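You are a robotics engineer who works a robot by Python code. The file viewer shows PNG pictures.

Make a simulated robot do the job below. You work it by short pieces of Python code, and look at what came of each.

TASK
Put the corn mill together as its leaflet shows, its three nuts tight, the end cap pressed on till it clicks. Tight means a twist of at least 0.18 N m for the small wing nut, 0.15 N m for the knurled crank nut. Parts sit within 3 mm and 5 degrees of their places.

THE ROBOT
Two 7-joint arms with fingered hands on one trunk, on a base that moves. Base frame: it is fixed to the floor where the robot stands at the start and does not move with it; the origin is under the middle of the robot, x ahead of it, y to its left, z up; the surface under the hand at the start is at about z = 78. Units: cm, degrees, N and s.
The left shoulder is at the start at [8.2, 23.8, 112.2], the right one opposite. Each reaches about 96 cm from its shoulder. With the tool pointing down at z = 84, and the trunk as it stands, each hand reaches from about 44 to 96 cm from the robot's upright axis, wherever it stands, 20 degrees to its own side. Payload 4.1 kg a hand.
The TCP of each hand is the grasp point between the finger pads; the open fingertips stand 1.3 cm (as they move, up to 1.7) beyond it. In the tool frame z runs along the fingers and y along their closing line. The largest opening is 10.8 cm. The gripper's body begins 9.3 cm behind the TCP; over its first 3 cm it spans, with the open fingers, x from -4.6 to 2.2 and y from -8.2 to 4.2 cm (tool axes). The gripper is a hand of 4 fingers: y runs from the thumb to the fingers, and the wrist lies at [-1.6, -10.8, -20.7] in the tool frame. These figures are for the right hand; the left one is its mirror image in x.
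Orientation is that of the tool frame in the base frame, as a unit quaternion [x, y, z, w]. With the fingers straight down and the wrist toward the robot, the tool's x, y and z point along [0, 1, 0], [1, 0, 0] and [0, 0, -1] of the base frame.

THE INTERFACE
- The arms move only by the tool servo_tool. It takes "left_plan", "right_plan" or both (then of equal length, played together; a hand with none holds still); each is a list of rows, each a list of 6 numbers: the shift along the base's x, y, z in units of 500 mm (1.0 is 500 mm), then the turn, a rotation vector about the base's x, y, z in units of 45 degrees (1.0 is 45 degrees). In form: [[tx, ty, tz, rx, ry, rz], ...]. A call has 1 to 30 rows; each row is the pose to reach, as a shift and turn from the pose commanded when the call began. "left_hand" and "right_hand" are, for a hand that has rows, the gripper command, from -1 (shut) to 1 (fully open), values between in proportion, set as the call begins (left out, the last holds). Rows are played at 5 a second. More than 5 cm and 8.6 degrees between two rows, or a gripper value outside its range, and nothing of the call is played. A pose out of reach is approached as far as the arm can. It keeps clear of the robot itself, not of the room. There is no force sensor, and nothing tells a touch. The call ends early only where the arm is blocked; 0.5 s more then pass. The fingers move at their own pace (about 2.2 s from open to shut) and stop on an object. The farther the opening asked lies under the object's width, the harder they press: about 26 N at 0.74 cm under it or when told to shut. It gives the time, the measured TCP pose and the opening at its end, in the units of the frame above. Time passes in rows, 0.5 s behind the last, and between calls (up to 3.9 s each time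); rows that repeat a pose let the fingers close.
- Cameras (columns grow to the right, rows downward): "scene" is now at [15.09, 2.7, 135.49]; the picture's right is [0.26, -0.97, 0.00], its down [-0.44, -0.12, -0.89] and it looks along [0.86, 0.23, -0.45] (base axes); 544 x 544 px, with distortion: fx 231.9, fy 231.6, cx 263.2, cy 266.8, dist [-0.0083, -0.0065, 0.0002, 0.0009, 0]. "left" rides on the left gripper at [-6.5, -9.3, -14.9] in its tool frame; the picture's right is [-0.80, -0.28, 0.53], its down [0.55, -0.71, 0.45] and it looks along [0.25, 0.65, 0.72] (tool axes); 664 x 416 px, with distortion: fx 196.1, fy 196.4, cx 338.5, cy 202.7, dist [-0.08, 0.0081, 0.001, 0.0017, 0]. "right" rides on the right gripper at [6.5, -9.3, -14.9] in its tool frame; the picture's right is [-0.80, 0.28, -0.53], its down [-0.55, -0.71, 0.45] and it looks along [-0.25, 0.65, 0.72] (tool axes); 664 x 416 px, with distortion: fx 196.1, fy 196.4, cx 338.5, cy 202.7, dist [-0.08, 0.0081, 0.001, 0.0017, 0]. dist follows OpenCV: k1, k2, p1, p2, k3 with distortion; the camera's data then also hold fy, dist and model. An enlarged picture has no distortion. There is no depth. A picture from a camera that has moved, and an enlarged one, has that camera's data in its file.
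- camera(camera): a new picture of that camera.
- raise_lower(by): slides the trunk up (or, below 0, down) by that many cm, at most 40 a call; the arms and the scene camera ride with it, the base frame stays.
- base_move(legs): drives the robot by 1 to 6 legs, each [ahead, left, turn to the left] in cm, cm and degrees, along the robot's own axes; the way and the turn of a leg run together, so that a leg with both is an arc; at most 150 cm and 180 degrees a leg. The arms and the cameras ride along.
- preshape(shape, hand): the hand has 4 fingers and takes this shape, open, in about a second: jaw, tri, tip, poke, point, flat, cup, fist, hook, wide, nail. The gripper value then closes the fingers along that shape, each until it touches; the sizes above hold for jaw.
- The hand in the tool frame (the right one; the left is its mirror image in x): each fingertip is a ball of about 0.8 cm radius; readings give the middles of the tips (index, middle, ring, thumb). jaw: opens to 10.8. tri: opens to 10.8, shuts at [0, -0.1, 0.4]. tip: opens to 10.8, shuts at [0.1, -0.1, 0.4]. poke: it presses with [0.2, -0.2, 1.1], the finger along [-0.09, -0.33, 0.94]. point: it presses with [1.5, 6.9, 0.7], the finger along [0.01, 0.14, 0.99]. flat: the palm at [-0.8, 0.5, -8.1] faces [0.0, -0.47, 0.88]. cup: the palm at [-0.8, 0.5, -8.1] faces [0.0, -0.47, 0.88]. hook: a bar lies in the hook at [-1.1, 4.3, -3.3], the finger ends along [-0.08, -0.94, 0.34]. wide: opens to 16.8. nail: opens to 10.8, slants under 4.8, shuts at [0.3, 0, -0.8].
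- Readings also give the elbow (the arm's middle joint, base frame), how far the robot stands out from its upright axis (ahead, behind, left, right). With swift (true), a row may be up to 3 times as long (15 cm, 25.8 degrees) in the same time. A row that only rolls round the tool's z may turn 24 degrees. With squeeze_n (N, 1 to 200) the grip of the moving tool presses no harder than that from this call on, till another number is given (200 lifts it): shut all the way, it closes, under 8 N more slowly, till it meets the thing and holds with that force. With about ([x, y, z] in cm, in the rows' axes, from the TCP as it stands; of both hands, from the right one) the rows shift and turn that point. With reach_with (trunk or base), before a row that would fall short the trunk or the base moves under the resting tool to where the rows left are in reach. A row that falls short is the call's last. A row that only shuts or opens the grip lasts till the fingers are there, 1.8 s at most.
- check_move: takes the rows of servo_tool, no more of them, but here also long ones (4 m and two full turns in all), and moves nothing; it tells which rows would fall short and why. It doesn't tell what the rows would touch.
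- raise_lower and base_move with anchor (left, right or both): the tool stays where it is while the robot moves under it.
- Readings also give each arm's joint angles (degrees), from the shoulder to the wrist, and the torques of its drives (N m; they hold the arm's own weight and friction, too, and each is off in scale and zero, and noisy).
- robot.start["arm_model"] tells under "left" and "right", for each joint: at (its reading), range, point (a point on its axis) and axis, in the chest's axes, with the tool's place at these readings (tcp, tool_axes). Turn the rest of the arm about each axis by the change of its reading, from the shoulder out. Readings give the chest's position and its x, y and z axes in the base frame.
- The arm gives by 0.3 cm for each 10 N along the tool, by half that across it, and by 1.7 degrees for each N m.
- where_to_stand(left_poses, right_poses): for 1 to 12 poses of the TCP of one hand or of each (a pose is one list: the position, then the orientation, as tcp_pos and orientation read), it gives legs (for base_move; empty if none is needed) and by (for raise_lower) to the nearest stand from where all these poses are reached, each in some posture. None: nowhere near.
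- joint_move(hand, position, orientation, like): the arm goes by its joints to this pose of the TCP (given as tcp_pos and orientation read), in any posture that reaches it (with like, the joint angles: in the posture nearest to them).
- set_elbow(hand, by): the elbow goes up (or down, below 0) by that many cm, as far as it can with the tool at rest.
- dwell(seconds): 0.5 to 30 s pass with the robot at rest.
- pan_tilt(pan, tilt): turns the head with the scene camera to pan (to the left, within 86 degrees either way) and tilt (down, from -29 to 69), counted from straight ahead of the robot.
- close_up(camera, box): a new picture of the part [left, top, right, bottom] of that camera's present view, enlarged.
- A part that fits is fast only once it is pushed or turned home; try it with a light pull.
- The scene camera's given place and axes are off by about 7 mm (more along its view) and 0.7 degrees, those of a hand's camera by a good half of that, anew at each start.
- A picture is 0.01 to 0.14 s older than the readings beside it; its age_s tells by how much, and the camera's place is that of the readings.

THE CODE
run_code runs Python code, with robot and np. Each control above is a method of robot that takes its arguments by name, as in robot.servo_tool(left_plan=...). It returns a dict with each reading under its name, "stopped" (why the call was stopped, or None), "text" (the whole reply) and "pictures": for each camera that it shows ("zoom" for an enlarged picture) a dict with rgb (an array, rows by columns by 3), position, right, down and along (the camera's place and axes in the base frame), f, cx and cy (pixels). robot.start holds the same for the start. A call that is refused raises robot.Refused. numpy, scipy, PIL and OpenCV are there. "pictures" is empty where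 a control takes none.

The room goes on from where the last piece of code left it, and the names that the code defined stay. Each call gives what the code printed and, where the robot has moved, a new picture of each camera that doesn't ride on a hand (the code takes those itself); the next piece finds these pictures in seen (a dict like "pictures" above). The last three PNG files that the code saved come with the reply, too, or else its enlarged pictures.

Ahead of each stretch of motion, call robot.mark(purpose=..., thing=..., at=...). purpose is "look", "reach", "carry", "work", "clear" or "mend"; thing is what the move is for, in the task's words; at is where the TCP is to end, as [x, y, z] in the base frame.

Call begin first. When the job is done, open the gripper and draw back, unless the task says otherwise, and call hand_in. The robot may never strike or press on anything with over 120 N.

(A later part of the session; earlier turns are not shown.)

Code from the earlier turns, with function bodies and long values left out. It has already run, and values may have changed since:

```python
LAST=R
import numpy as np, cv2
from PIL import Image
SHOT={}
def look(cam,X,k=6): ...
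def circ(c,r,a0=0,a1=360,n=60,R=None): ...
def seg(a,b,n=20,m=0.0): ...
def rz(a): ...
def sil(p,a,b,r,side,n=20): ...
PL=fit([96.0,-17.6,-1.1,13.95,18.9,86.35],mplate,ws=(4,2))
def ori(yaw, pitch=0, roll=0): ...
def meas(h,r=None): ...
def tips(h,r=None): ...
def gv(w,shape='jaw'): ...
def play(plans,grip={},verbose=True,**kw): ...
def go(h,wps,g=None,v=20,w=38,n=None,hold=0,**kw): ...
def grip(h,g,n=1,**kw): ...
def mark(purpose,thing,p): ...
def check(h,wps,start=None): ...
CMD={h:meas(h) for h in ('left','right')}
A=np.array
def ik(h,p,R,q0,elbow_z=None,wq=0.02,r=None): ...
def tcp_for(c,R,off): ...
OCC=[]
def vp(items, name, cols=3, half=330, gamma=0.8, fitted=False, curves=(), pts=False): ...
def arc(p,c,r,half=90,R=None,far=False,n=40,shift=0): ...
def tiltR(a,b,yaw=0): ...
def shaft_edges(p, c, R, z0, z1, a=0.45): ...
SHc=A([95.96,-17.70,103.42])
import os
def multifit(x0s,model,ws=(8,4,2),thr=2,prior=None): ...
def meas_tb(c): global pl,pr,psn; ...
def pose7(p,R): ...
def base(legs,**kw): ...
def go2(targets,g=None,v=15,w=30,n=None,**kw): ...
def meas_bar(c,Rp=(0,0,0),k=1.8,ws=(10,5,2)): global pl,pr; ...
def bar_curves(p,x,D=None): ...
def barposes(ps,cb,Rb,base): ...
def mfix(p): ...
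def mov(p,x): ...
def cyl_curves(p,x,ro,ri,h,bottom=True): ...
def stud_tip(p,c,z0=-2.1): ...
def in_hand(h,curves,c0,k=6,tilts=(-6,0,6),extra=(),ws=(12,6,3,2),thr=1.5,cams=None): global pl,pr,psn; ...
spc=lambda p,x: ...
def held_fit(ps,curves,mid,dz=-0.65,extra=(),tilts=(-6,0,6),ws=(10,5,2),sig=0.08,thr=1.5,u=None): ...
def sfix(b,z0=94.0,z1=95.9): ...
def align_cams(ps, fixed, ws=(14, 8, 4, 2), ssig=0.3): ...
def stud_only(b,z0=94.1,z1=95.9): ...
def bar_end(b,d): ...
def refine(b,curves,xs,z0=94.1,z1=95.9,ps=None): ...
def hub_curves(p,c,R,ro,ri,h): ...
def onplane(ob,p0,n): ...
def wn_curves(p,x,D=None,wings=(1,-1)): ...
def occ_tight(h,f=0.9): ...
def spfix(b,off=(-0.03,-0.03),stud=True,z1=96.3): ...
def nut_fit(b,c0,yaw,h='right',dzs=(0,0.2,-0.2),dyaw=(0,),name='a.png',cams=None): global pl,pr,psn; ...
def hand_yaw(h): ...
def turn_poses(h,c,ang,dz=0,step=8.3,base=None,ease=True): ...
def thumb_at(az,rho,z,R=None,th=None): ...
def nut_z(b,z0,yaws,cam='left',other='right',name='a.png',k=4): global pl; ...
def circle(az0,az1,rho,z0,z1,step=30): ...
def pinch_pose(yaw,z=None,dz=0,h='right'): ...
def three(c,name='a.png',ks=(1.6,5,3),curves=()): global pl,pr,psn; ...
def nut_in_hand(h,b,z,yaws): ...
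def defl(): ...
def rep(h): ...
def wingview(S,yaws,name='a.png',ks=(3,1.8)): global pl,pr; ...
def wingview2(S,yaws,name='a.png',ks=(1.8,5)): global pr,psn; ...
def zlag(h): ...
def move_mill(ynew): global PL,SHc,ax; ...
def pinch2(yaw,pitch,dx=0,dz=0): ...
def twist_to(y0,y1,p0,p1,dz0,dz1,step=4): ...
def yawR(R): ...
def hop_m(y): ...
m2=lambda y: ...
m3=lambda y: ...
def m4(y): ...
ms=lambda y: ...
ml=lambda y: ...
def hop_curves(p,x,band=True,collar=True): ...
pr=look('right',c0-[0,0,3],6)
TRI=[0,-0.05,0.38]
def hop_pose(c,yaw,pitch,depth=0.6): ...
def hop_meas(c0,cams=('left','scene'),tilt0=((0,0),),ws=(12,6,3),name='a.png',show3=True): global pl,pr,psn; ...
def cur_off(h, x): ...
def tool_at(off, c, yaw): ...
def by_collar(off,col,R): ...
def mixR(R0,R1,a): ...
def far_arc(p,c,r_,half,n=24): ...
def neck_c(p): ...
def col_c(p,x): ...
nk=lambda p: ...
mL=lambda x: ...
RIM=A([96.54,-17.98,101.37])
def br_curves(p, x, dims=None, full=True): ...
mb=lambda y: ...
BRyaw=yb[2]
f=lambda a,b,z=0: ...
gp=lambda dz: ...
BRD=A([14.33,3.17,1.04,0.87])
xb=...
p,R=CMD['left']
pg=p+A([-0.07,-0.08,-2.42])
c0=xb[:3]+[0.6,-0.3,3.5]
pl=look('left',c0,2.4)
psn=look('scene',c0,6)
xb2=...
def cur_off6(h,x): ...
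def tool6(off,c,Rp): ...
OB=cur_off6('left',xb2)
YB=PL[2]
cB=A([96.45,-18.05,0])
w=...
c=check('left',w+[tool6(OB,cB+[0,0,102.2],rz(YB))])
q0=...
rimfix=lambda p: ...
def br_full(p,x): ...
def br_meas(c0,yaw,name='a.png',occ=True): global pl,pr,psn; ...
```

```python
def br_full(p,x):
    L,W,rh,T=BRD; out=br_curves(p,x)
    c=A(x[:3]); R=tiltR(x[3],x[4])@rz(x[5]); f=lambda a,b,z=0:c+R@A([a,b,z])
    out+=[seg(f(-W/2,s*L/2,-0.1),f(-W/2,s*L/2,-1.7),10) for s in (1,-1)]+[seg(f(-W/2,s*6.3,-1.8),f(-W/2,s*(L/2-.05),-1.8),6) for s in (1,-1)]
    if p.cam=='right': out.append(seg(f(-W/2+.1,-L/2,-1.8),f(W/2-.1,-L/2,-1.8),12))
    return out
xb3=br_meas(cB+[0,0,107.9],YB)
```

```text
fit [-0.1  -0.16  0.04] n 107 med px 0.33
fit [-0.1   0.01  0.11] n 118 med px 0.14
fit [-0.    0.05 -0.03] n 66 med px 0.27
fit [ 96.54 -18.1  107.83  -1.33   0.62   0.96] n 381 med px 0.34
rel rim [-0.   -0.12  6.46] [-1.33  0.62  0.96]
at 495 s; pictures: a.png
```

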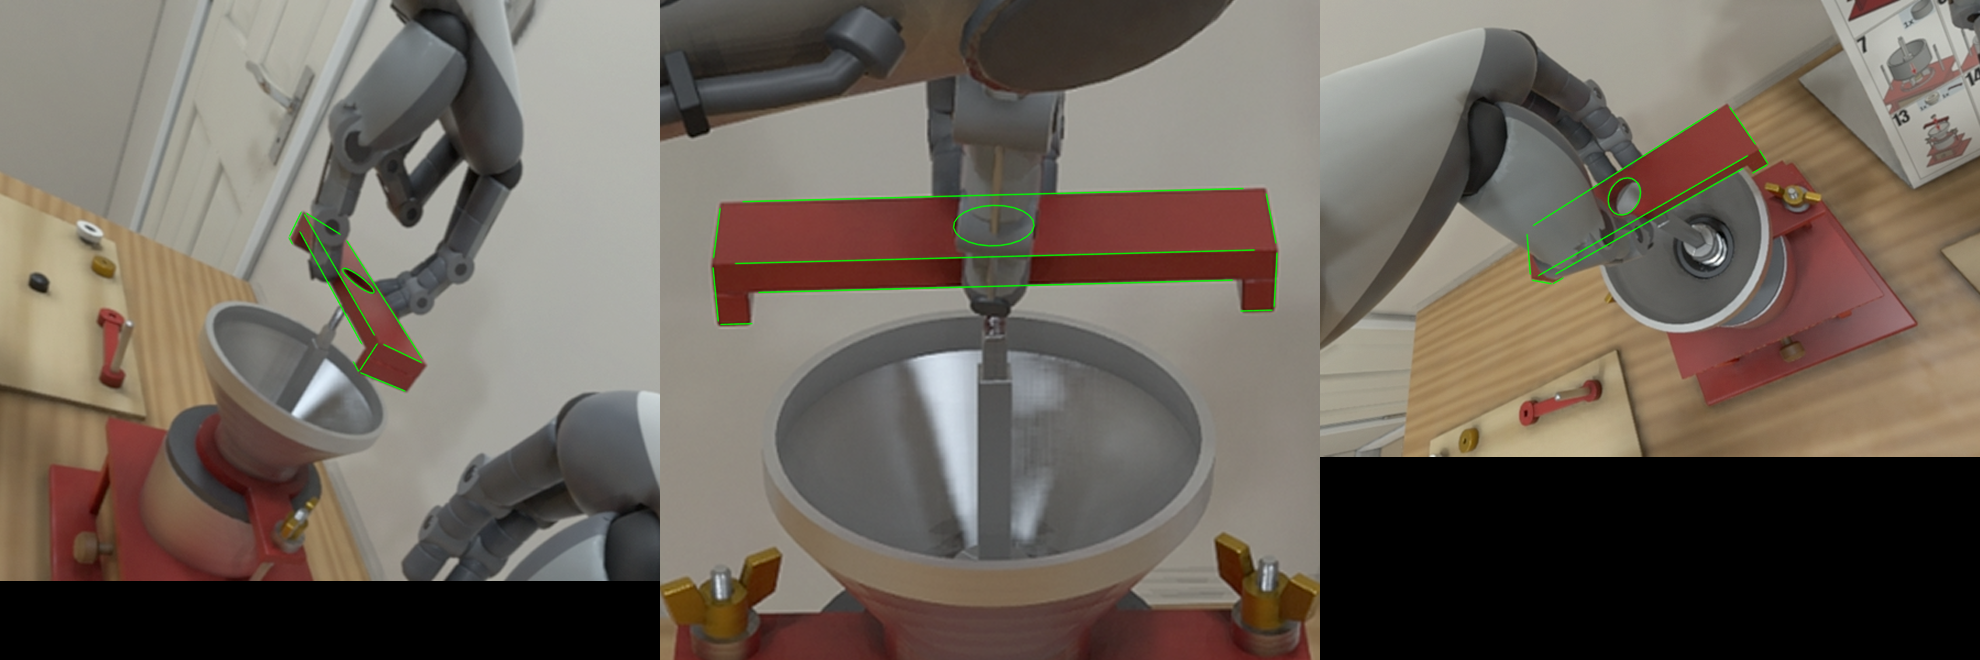

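```python
OB=cur_off6('left',xb3)
c1=A([96.5,-17.98,103.55])
go('left',[tool6(OB,c1+[0,0,3],rz(YB)),tool6(OB,c1,rz(YB))],v=6)
xb4=br_meas(c1,YB)
three(RIM+[0,-6.2,0.4],'b.png',ks=(2.2,5,2.0))
```

```text
left t496.6 tcp [ 96.49 -18.03 103.63] err [-0.02  0.02 -0.08] rot err [ 0.28  0.03 -0.04] w 2.65 q [75.2, 28.0, -61.7, 92.8, 42.8, -91.1, 76.3] stopped None
fit [-0.05 -0.05 -0.02] n 80 med px 0.31
fit [-0.07 -0.02  0.07] n 81 med px 0.16
fit [ 0.01 -0.06 -0.  ] n 59 med px 0.23
fit [ 96.5  -17.97 103.47  -0.06  -0.15   1.59] n 372 med px 0.24
rel rim [-0.04  0.01  2.1 ] [-0.06 -0.15  1.59]
at 497 s; pictures: scene, a.png, b.png
```

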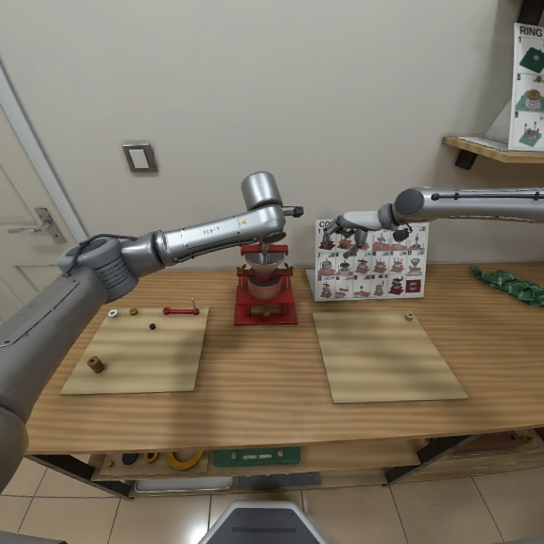

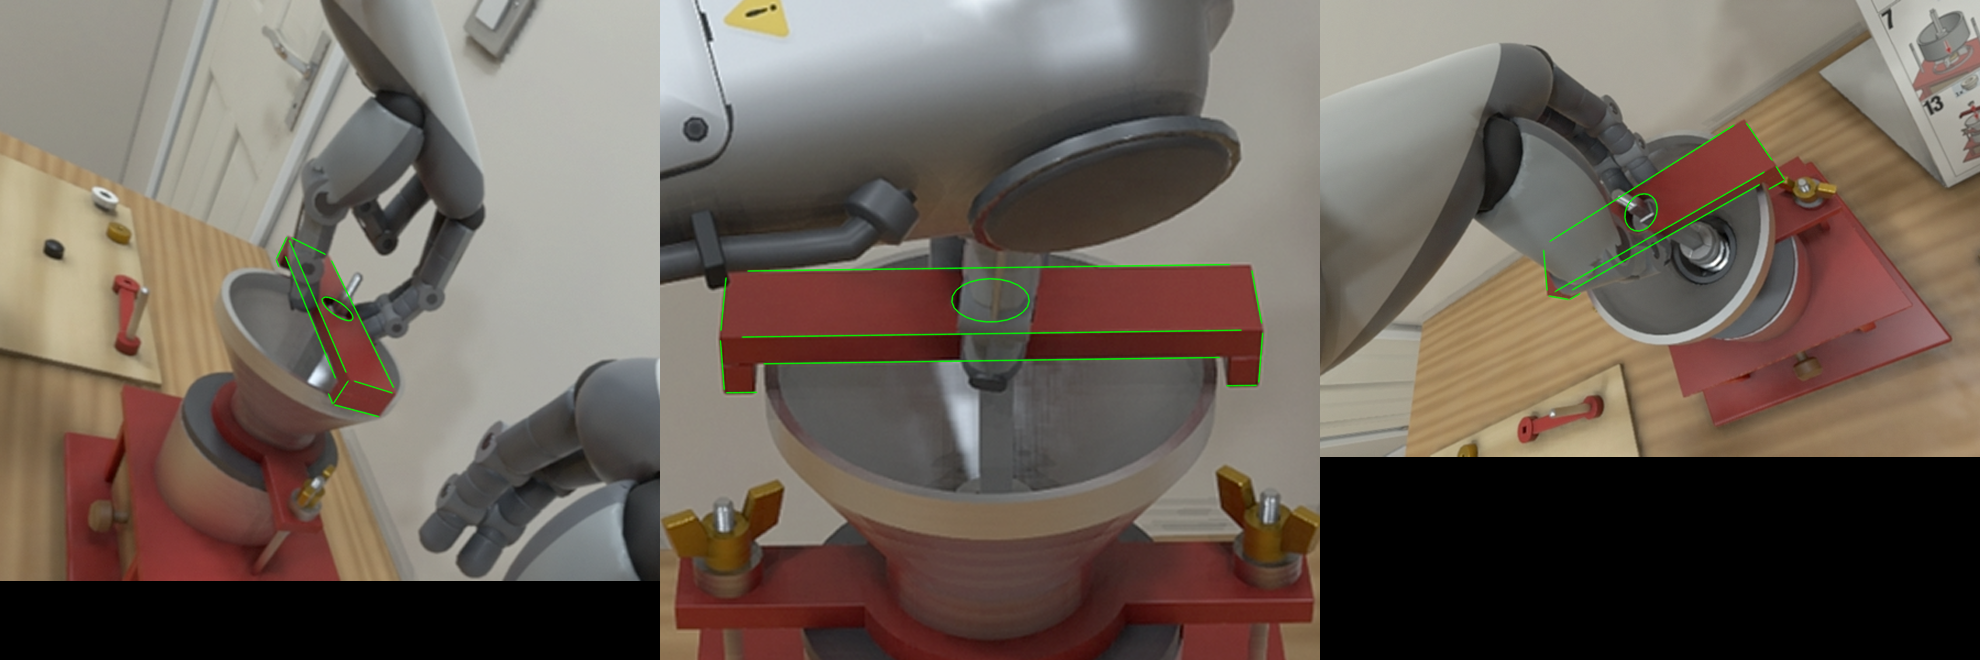

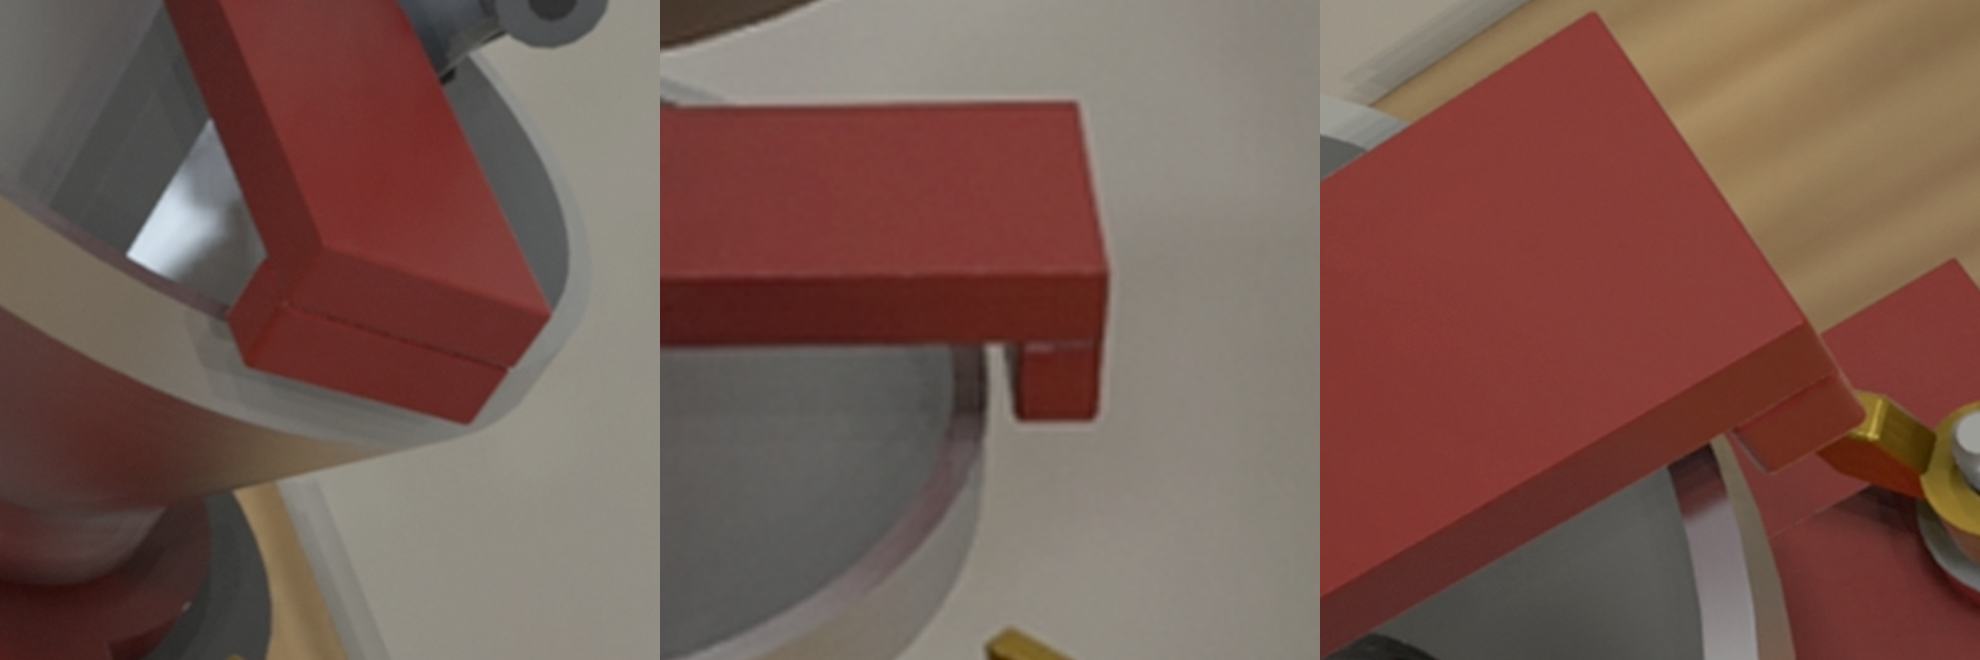

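```python
pl2=look('left',SHc,6); pr2=look('right',SHc,6); OCC.clear()
hc=A(xb4[:3])
for p in (pl2,pr2): 
    align_cams([p],lambda p:[circ(hc,1.04,n=36)]+[seg(hc+rz(xb4[5])@A([s*1.585,-2.5,0]),hc+rz(xb4[5])@A([s*1.585,-1.2 if s<0 else 2.0,0]),12) for s in (1,-1)],ws=(10,5,2))
def sh_c(p,x):
    c=A(x[:3]); R=rz(x[3])
    out=[circ(c+[0,0,2.68],0.19,n=16)]+[sil(p,c+[0,0,1.4],c+[0,0,2.5],0.3,s) for s in (1,-1)]+shaft_edges(p,c,R,0.1,1.15,a=0.315)
    out+=[seg(c+R@A([-0.45,-0.4,0]),c+R@A([-0.45,0.4,0]),8),seg(c+R@A([-0.4,-0.45,0]),c+R@A([0.4,-0.45,0]),8)]
    return out
xs=multifit([[SHc[0]+d,SHc[1]+e,103.42,3.3] for d in (0,0.12) for e in (0,0.08)],lambda x:[(p,c) for p in (pl2,pr2) for c in sh_c(p,x)],ws=(10,5,2))
print(xs[:3]-hc)
vp([(pl2,SHc+[0,0,1],1.8),(pr2,SHc+[0,0,1],2.6)],'a.png',half=400,fitted=True)
```

```text
fit [ 0.04 -0.04 -0.03] n 58 med px 0.31
fit [-0.07 -0.05 -0.05] n 61 med px 0.24
fit [ 96.55 -18.12 103.31   0.37] n 256 med px 0.60
[ 0.05 -0.15 -0.16]
at 497 s; pictures: a.png
```

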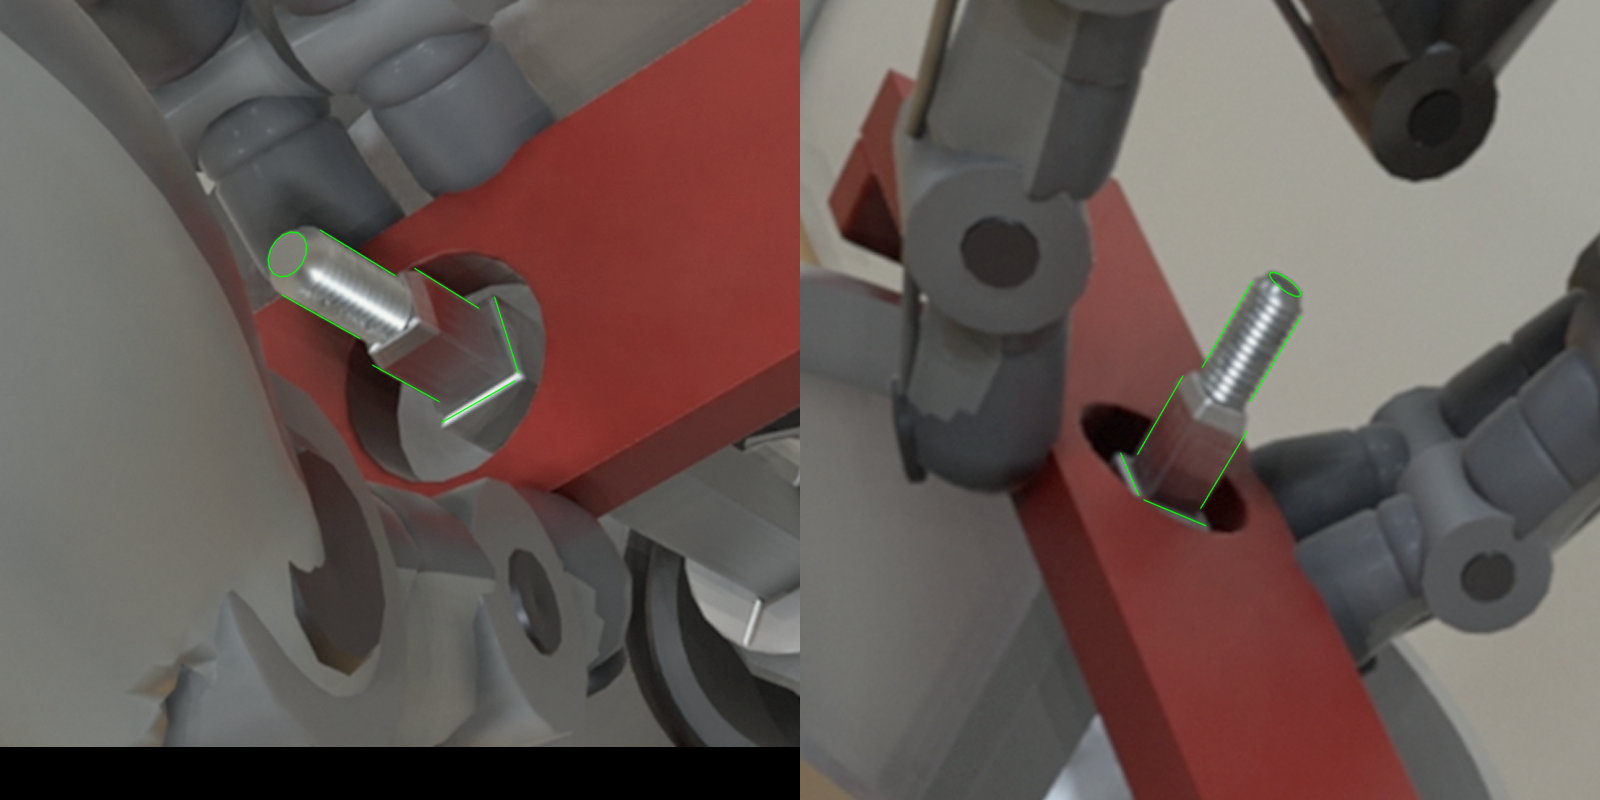

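```python
p,R=CMD['left']
go('left',[(p+[0.03,0,-0.75],R),(p+[0.04,-0.11,-1.1],R),(p+[0.04,-0.11,-1.3],R)],v=1.6)
xb5=br_meas(A([96.54,-18.06,102.24]),YB)
three(RIM+[0,-6.2,0.4],'b.png',ks=(2.2,5,2.0))
```

```text
left t498.3 tcp [ 96.43 -18.12 102.48] err [-0.12  0.03  0.07] rot err [ 0.25 -0.13 -0.04] w 2.67 q [74.3, 27.6, -62.3, 92.6, 41.7, -90.3, 76.6] stopped None
fit [-0.04 -0.07 -0.  ] n 86 med px 0.30
fit [-0.06  0.02  0.07] n 73 med px 0.23
fit [-0.03  0.03 -0.05] n 59 med px 0.18
fit [ 96.52 -18.06 102.24   0.23  -0.01   1.51] n 360 med px 0.23
rel rim [-0.02 -0.08  0.87] [ 0.23 -0.01  1.51]
at 498 s; pictures: scene, a.png, b.png
```

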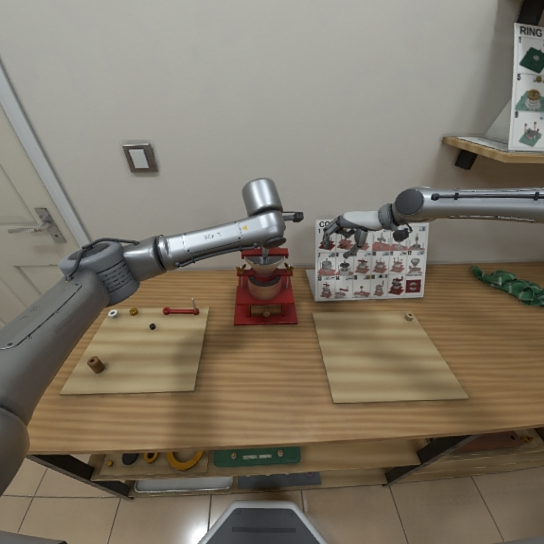

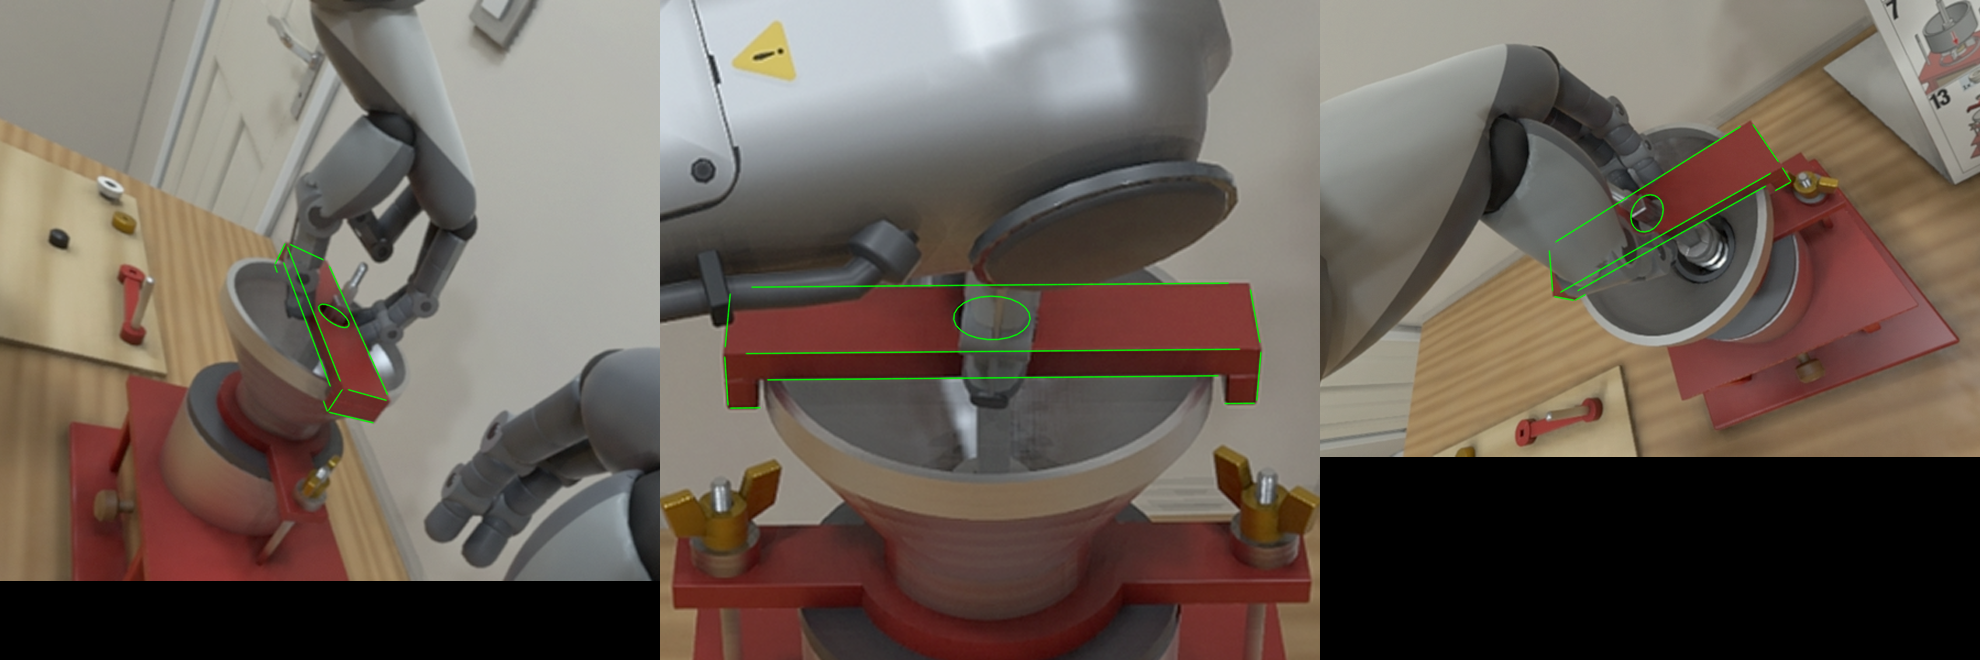

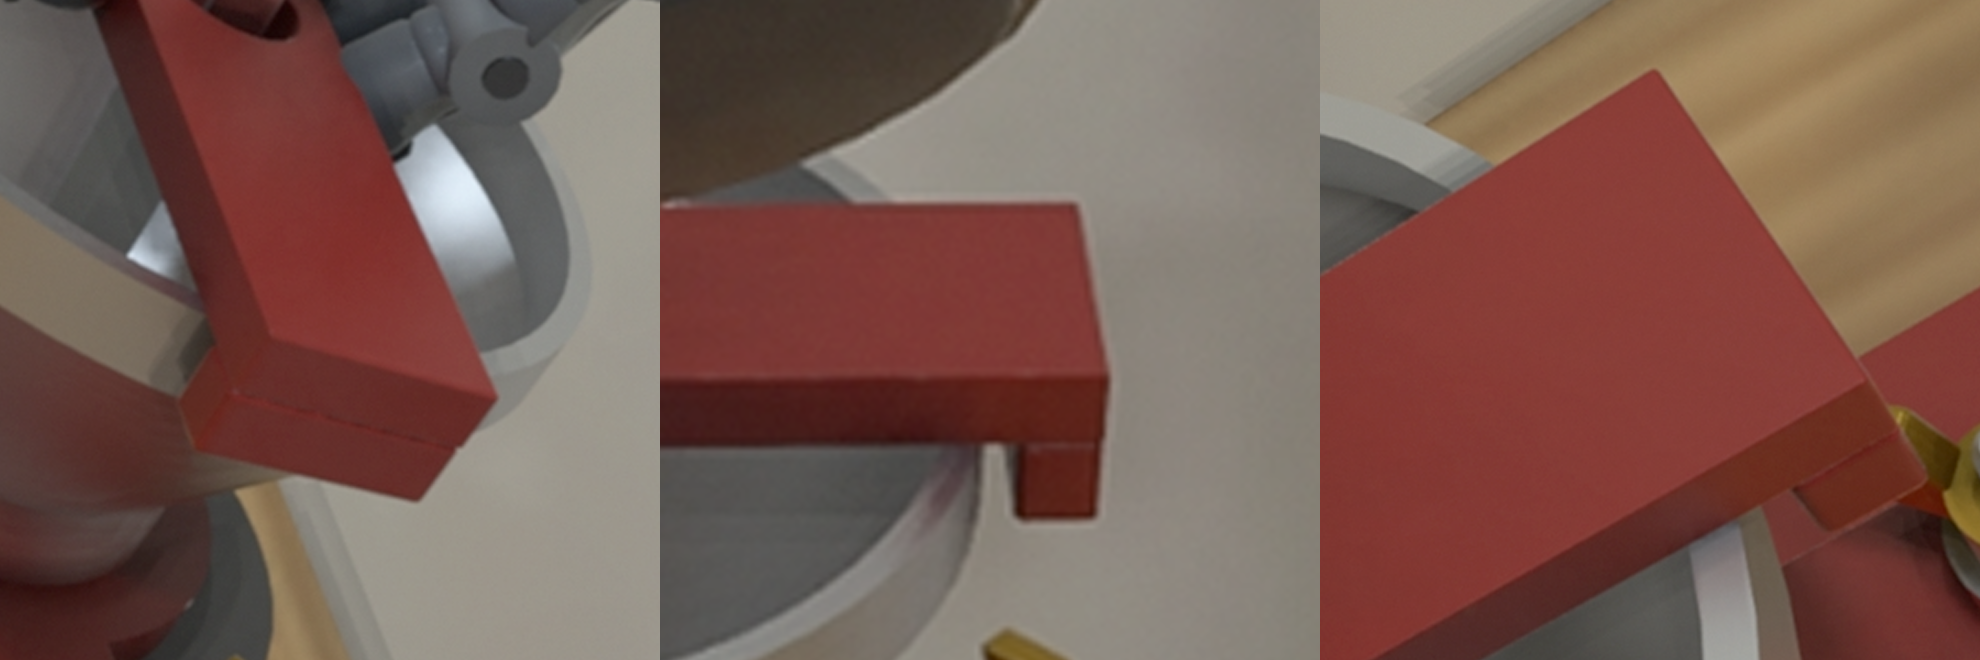

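```python
p,R=CMD['left']
BU=A([89.77,34.76,80.66])
Ru=ori(15,0,0)
gpu=lambda c,dz,R=Ru:(tcp_for(A(c)+[0,0,dz],R,TRI),R)
w=[(p+[0,0,3],R),(p+[-0.3,1.5,6.2],R),(A([93,5,102]),ori(8,0)),(A([90.3,30,88]),Ru),gpu(BU,2.3)]
c=check('left',w+[gpu(BU,-0.3)]); print(c['text'][:100])
mark('clear','bridge',p+[0,0,6])
play({'left':[(p,R)]*2},{'left':gv(4.7,'tri')},squeeze_n=200)
mark('reach','white bush',gpu(BU,-0.3)[0])
go('left',w,v=24)
pl=look('left',BU,6); psn=look('scene',BU,6); pr=look('right',RIM+[0,0,1.5],4)
vp([(pl,BU,1.8),(psn,BU,5),(pr,RIM+[0,0,1.5],1.6)],'a.png',half=330,curves=[circ(BU,1.4),circ(BU,0.66),circ(BU-[0,0,1.0],1.4)])
```

```text
6 rows: every row is in reach
left fingertips at the last pose, as now bent (base frame): [[72.8, 65.8, 80.3], [71.8, 67.4, 80.3], [68.7, 67.3, 87.8], [68.7, 64.1, 80.4]]
every row is in reach
left fingertips at the last pose, as now bent (base frame): [[72.8, 65.8, 80.3
left t499.9 tcp [ 96.48 -18.13 102.47] err [-0.07  0.02  0.06] rot err [ 0.28  0.03 -0.04] w 4.64 q [74.3, 27.6, -62.3, 92.4, 41.8, -90.3, 76.6] stopped None
left t504.3 tcp [89.78 34.93 83.33] err [-0.03  0.16 -0.01] rot err [ 0.33  0.14 -0.09] w 4.64 q [31.5, 70.8, -49.4, 92.6, 41.7, -48.1, 57.7] stopped None
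at 504 s; pictures: scene, a.png
```

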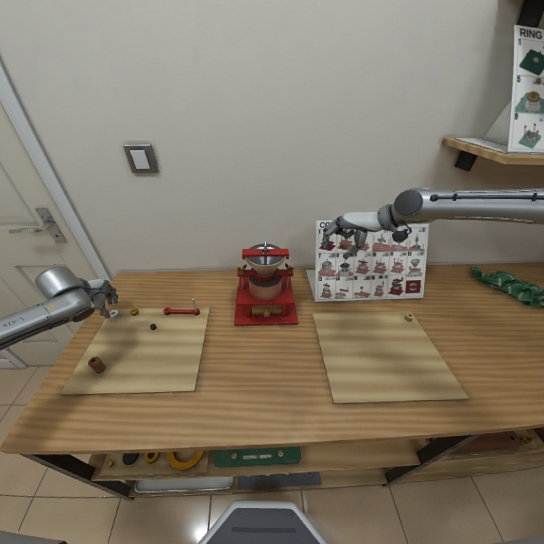

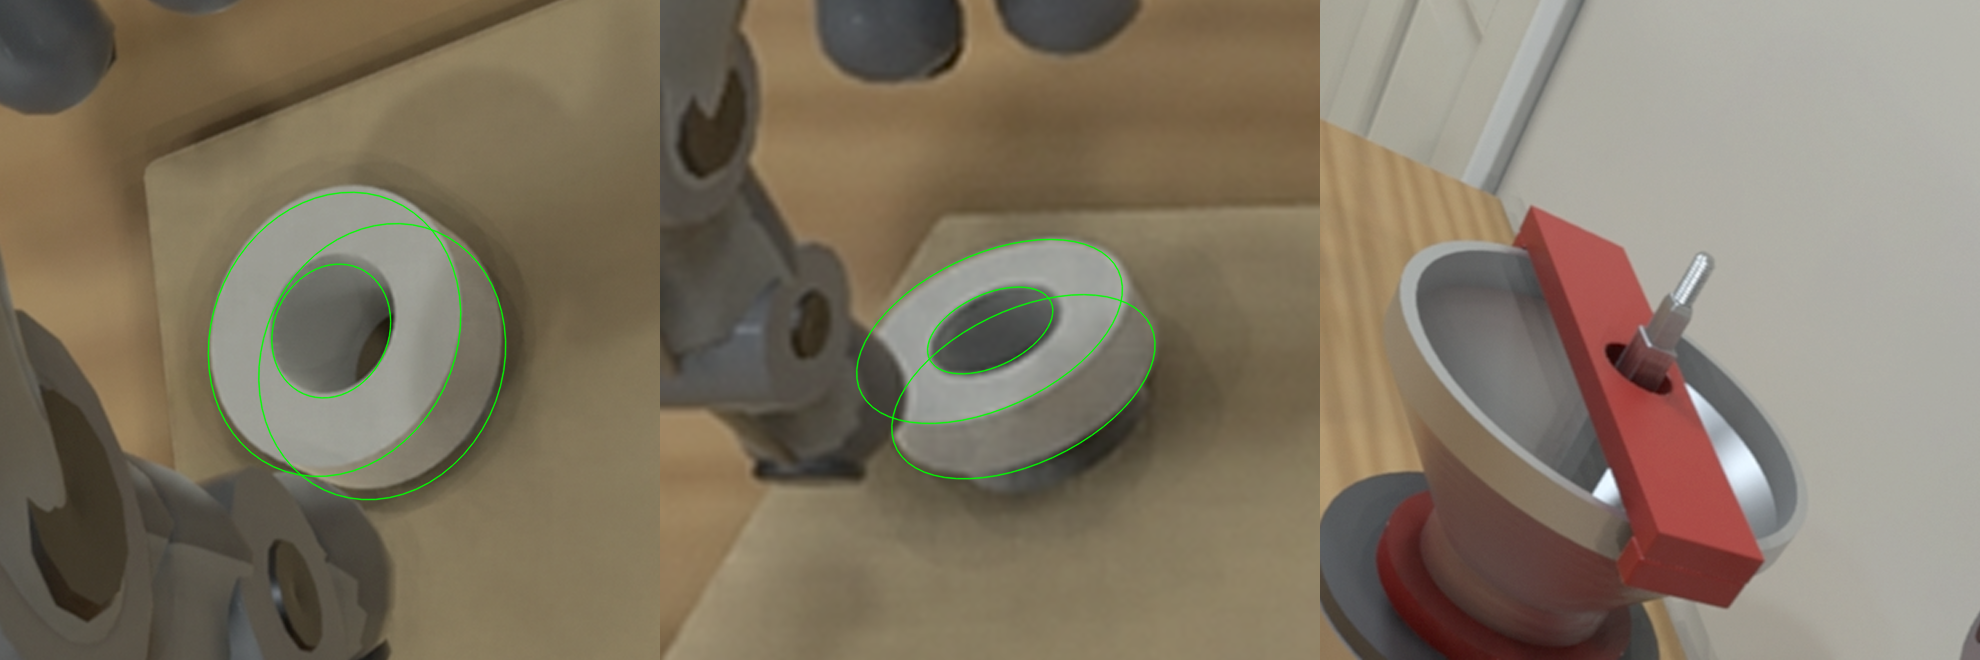

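```python
occ_tight('left',1.0)
bu_c=lambda p,x:cyl_curves(p,x,1.4,0.68,0.98)
xu=multifit([[*BU,0,0]],lambda x:[(pl,c) for c in bu_c(pl,x)],ws=(10,5,2),prior=lambda x:[x[3]/0.2,x[4]/0.2])
pm,Rm=meas('left'); p,R=CMD['left']
print((tips('left')-xu[:3])@rz(15))
want=tcp_for(A(xu[:3])+[0,0,-0.38],R,[0,-0.2,0.38])
pg=p+(want-pm); print(pg-p)
go('left',[(pg,R)],v=7)
grip('left',-1,squeeze_n=9); print(LAST['left_fingertips'],LAST['left_width'])
mark('carry','white bush',A([96.52,-18.08,103.3]))
go('left',[(pg+[0,-0.5,3.5],R)],v=9); print(LAST['left_fingertips'],LAST['left_width'])
c0=A(xu[:3])+[0,-0.5,3.5]
pl=look('left',c0,6); psn=look('scene',c0,6); occ_tight('left',0.9)
xu2=multifit([[*(c0+[0,0,dz]),a,b] for dz in (-0.1,0.1) for a in (-5,0,5) for b in (-5,0,5)],lambda x:[(pl,c) for c in bu_c(pl,x)],ws=(10,5,2))
vp([(pl,c0,1.8),(psn,c0,5)],'a.png',half=330,curves=bu_c(pl,xu2)+[circ(A(xu2[:3])-tiltR(xu2[3],xu2[4])[:,2]*1.85,1.0,R=tiltR(xu2[3],xu2[4]))])
print((tips('left')-xu2[:3])@rz(15))
```

```text
fit [89.93 34.84 80.46  0.67 -0.41] n 97 med px 0.52
[[ 2.96 -0.85  2.47]
 [ 2.95  1.06  2.46]
 [-0.88  2.77  8.9 ]
 [-3.21  0.47  2.57]]
[ 0.34 -0.04 -2.87]
left t506.1 tcp [90.12 34.86 80.49] err [-0.04  0.13  0.02] rot err [ 0.33  0.14 -0.09] w 4.64 q [30.5, 67.9, -49.8, 89.1, 39.6, -46.1, 57.5] stopped None
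left t507.6 tcp [90.14 34.85 80.49] err [-0.02  0.12  0.02] rot err [ 0.33  0.14 -0.09] w 2.32 q [30.5, 67.9, -49.8, 89.1, 39.6, -46.1, 57.5] stopped None
[[-0.92, 1.69, 0.4], [1.07, 1.68, 0.41], [2.72, -0.84, -6.12], [0.08, -2.04, 0.34]] 2.32
left t508.7 tcp [90.02 34.39 84.12] err [-0.14  0.15  0.15] rot err [ 0.33  0.14 -0.09] w 2.31 q [32.7, 71.3, -50.1, 93.4, 42.2, -48.9, 58.3] stopped None
[[-1.07, 1.72, 0.38], [1.07, 1.68, 0.41], [2.63, -0.44, -7.06], [0.02, -1.9, 0.3]] 2.31
fit [89.75 34.04 84.4  12.34 -0.45] n 23 med px 0.30
[[ 2.06 -0.8  -0.67]
 [ 2.03  1.34 -0.69]
 [-0.08  2.85  6.79]
 [-1.55  0.29 -0.58]]
at 509 s; pictures: scene, a.png
```

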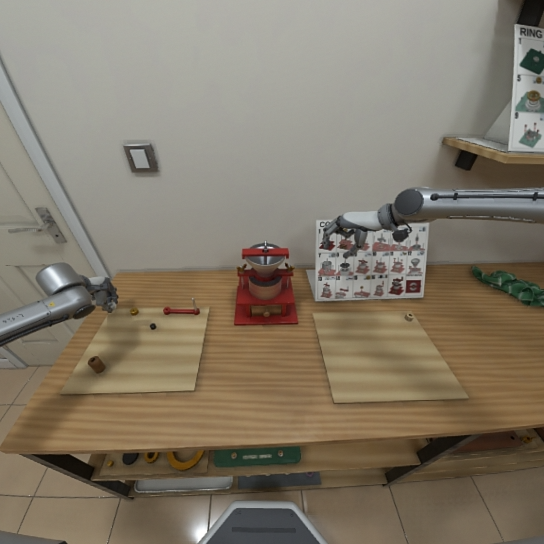

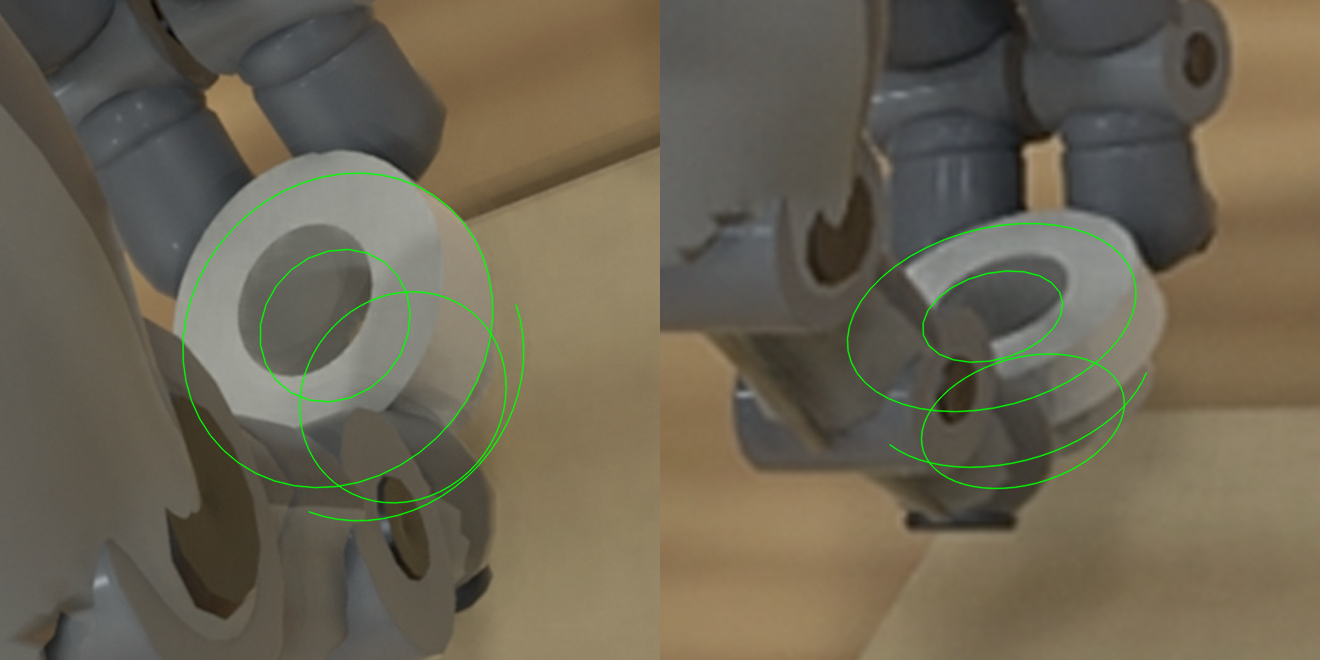

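```python
OCC.clear()
def arc_az(c,r_,R,a0,a1,n=24):
    t=np.radians(np.linspace(a0,a1,n)); return A(c)+(np.c_[r_*np.cos(t),r_*np.sin(t),0*t])@R.T
def bu_held(p,x,yaw):
    c=A(x[:3]); R=tiltR(x[3],x[4]); out=[circ(c,0.68,R=R,n=32),arc_az(c,1.4,R,yaw-130,yaw+120,40)]
    if p.cam=='left': out.append(arc_az(c-R[:,2]*0.98,1.4,R,yaw-115,yaw-45,12))
    return out
mid=tips('left')[[0,1,3]]; mid=(mid[0]+mid[1])/4+mid[2]/2
xu2=multifit([[*(mid+[0,0,dz]),a,b] for dz in (0.3,0.5) for a in (-14,-7,0,7) for b in (-5,0,5)],lambda x:[(pl,c) for c in bu_held(pl,x,15)],ws=(14,7,3),thr=1.5)
Rb_=tiltR(xu2[3],xu2[4])
vp([(pl,c0,1.8),(psn,c0,5)],'a.png',half=330,curves=bu_held(pl,xu2,15)+[circ(A(xu2[:3])-Rb_[:,2]*1.85,1.0,R=Rb_)])
print((tips('left')-xu2[:3])@rz(15), rz(15).T@Rb_[:,2])
```

```text
fit [90.12 34.39 84.3   0.25  0.62] n 73 med px 0.31
[[ 1.62 -1.05 -0.57]
 [ 1.59  1.09 -0.59]
 [-0.52  2.61  6.9 ]
 [-1.99  0.05 -0.48]] [ 0.01 -0.01  1.  ]
at 509 s; pictures: a.png
```

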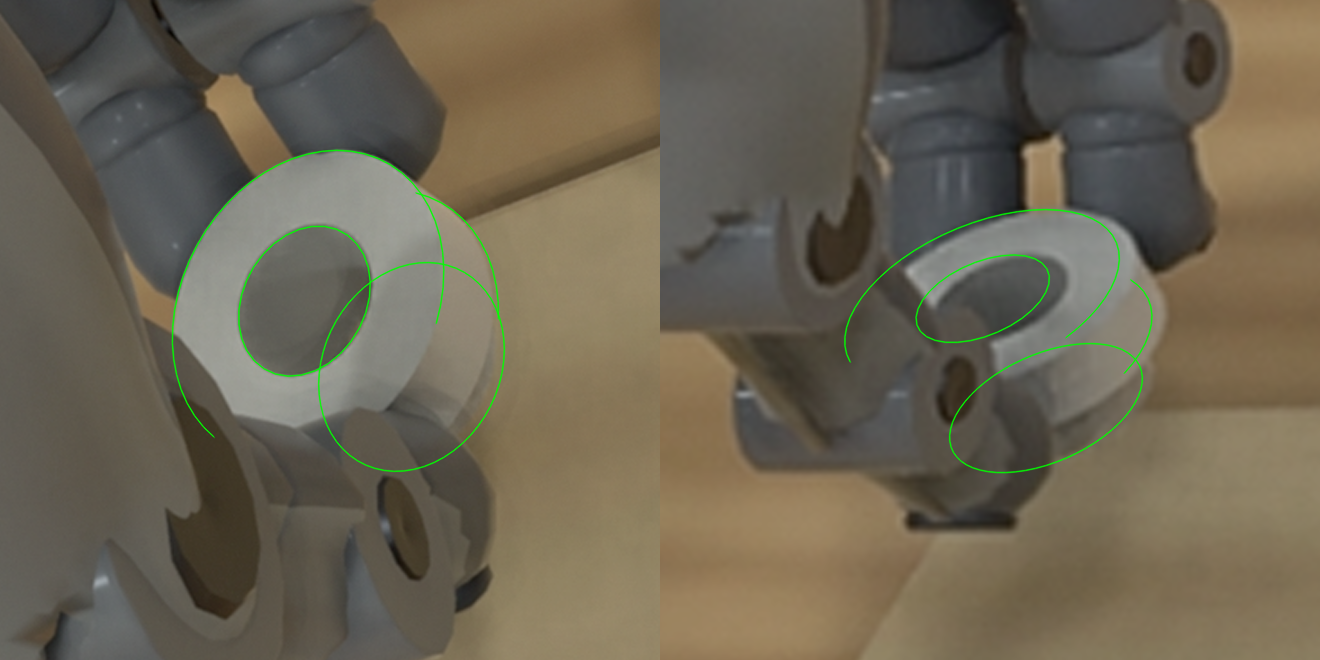

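```python
OU=cur_off('left',xu2)
SH=A([96.55,-18.12,103.36]); axs=SH*[1,1,0]
w=[tool_at(OU,[91,22,96],11),tool_at(OU,[94,-3,108],4),tool_at(OU,axs+[-0.3,4,109.6],0),tool_at(OU,axs+[0,0,108.5],0)]
c=check('left',w); print(c['text'][:60])
go('left',w,v=24); print(LAST['left_fingertips'],LAST['left_width'])
three(axs+[0,0,106.6],'a.png',ks=(2.2,4.5,1.5))
```

```text
4 rows: every row is in reach
left fingertips at the last pose, as now bent (base frame): [[98.4, 18.3, 107.8], [97.6, 20.1, 107.8], [94.9, 20.9, 115.2], [94.6, 18.0, 107.8]]
every row is in reach
left fingertips at the last pose, as n
left t513.0 tcp [ 96.54 -18.3  108.22] err [-0.02 -0.02  0.05] rot err [0.06 0.02 0.16] w 2.24 q [78.8, 29.7, -59.7, 93.4, 47.2, -90.8, 73.3] stopped None
[[-0.93, 1.68, 0.37], [1.07, 1.68, 0.41], [2.68, -0.39, -7.12], [0.02, -1.9, 0.3]] 2.24
at 513 s; pictures: scene, a.png
```

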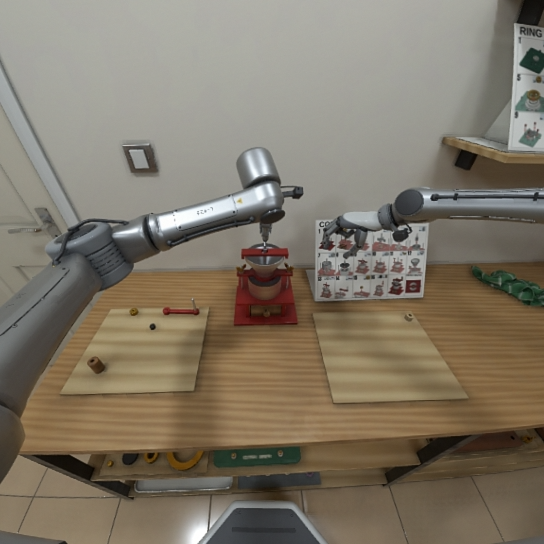

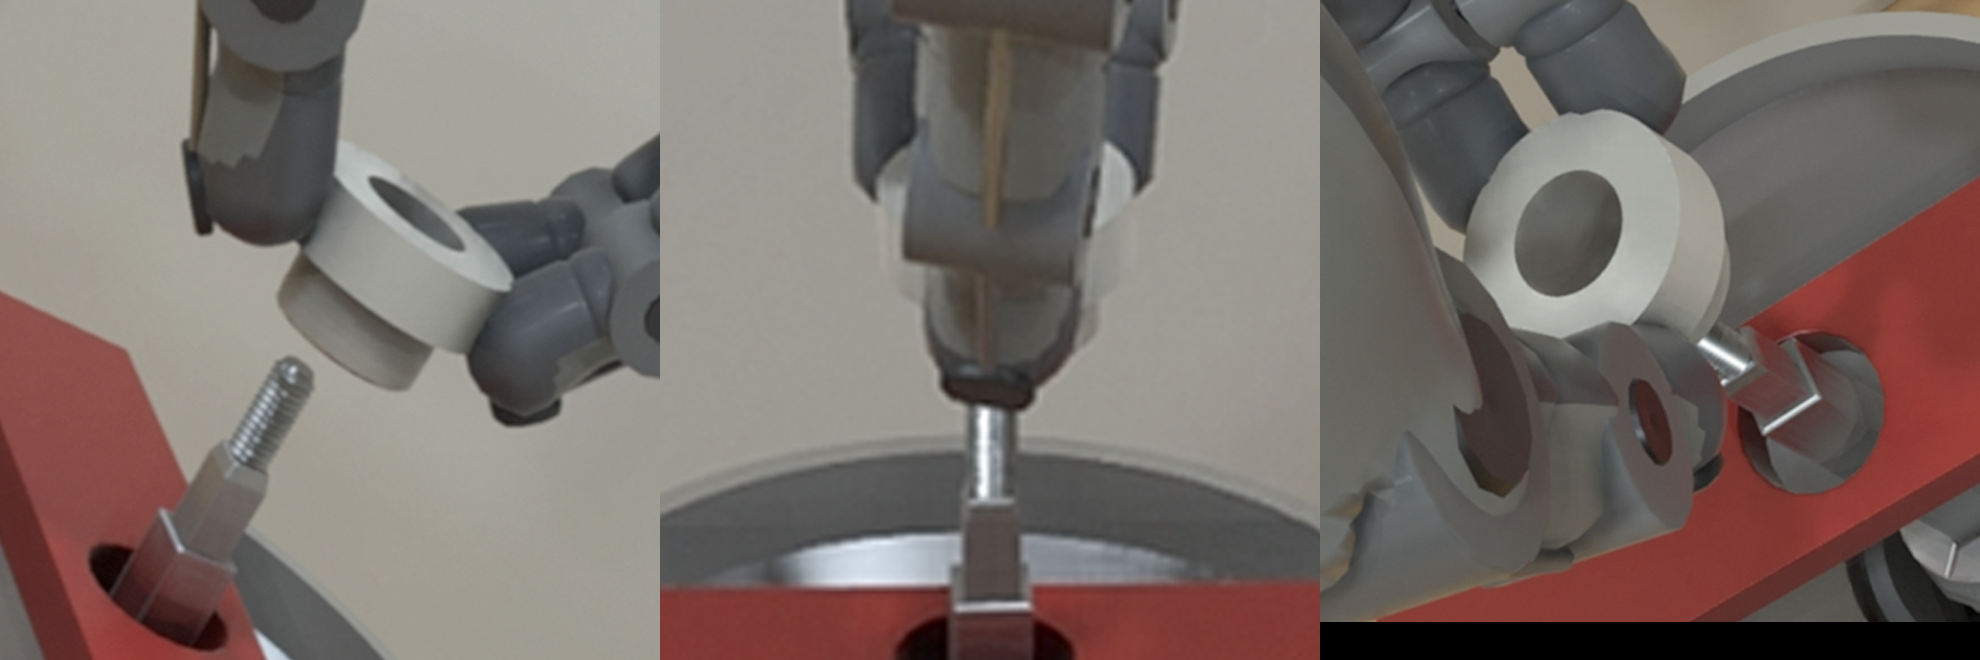

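```python
BT=A([96.52,-18.06,102.24]); BY=1.5
def shaft_fix(zmax):
    def f(p):
        out=[]
        if p.cam!='scene': out+=shaft_edges(p,SH,rz(0.5),-0.7,-0.05)+[arc(p,BT,1.04,70,np.eye(3),n=20)]
        else: out+=shaft_edges(p,SH,rz(0.5),-0.7,-0.05)
        out+=[seg(SH+A([-0.45,-0.4,0]),SH+A([-0.45,0.4,0]),8)]
        if p.cam!='scene': out+=[seg(SH+A([-0.4,-0.45,0]),SH+A([0.4,-0.45,0]),8)]
        if zmax>1.2 and p.cam!='left': out+=shaft_edges(p,SH,rz(0.5),0.1,1.15,a=0.315)+[sil(p,SH+[0,0,1.4],SH+[0,0,2.1],0.3,s) for s in (1,-1)]
        out+=[seg(BT+rz(BY)@A([s*1.585,-3.5,0]),BT+rz(BY)@A([s*1.585,-1.6,0]),14) for s in (1,-1)]
        return out
    return f
def bu_mov(p,x):
    c=A(x[:3]); R=tiltR(x[3],x[4]); z=R[:,2]
    if p.cam=='left': return bu_held(p,x,0)+[arc_az(c-z*1.88,1.0,R,-125,-85,8)]
    if p.cam=='right': return [circ(c,0.68,R=R,n=24),arc_az(c,1.4,R,-150,-30,24),arc_az(c-z*0.98,1.4,R,-150,-40,24),arc(p,c-z*1.88,1.0,80,R,n=24)]+[sil(p,c-z*1.8,c-z*1.3,1.0,s) for s in (1,-1)]
    return [sil(p,c-z*0.9,c-z*0.1,1.4,s) for s in (1,-1)]
def bu_meas(c0,zmax,name='a.png'):
    OCC.clear(); ps=[pr,psn,pl]
    for p in ps: SHOT.pop(p.shot,None)
    align_cams(ps,shaft_fix(zmax),ws=(12,6,3))
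    x=multifit([[*(A(c0)+d),0,0] for d in ([0,0,0],[0,-0.15,0],[0.12,0,0],[-0.12,0,0],[0,0,0.15])],lambda x:[(p,c) for p in ps for c in bu_mov(p,x)],ws=(12,6,3),thr=1.5)
    cc=(A(c0)+SH)/2-[0,0,0.5]
    ims=[]
    for p,k in zip(ps,(2.2,4.5,1.5)):
        vp([(p,cc,k)],'t.png',cols=1,half=330,curves=shaft_fix(zmax)(p)+bu_mov(p,x)); ims.append(np.array(Image.open('t.png')))
    Image.fromarray(np.hstack(ims)).save(name); os.remove('t.png')
    R=tiltR(x[3],x[4]); print('bottom rel shoulder',x[:3]-1.88*R[:,2]-SH,'tilt',x[3:]); return x
from PIL import Image; import os
xu3=bu_meas(axs+[0,0,108.5],3)
```

```text
fit [ 0.04 -0.11  0.04] n 218 med px 0.33
fit [ 0.08  0.03 -0.  ] n 159 med px 0.32
fit [ 0.02 -0.02 -0.  ] n 125 med px 0.35
fit [ 96.74 -18.28 108.49  -2.33   0.43] n 203 med px 0.58
bottom rel shoulder [ 0.17 -0.24  3.25] tilt [-2.33  0.43]
at 513 s; pictures: a.png
```

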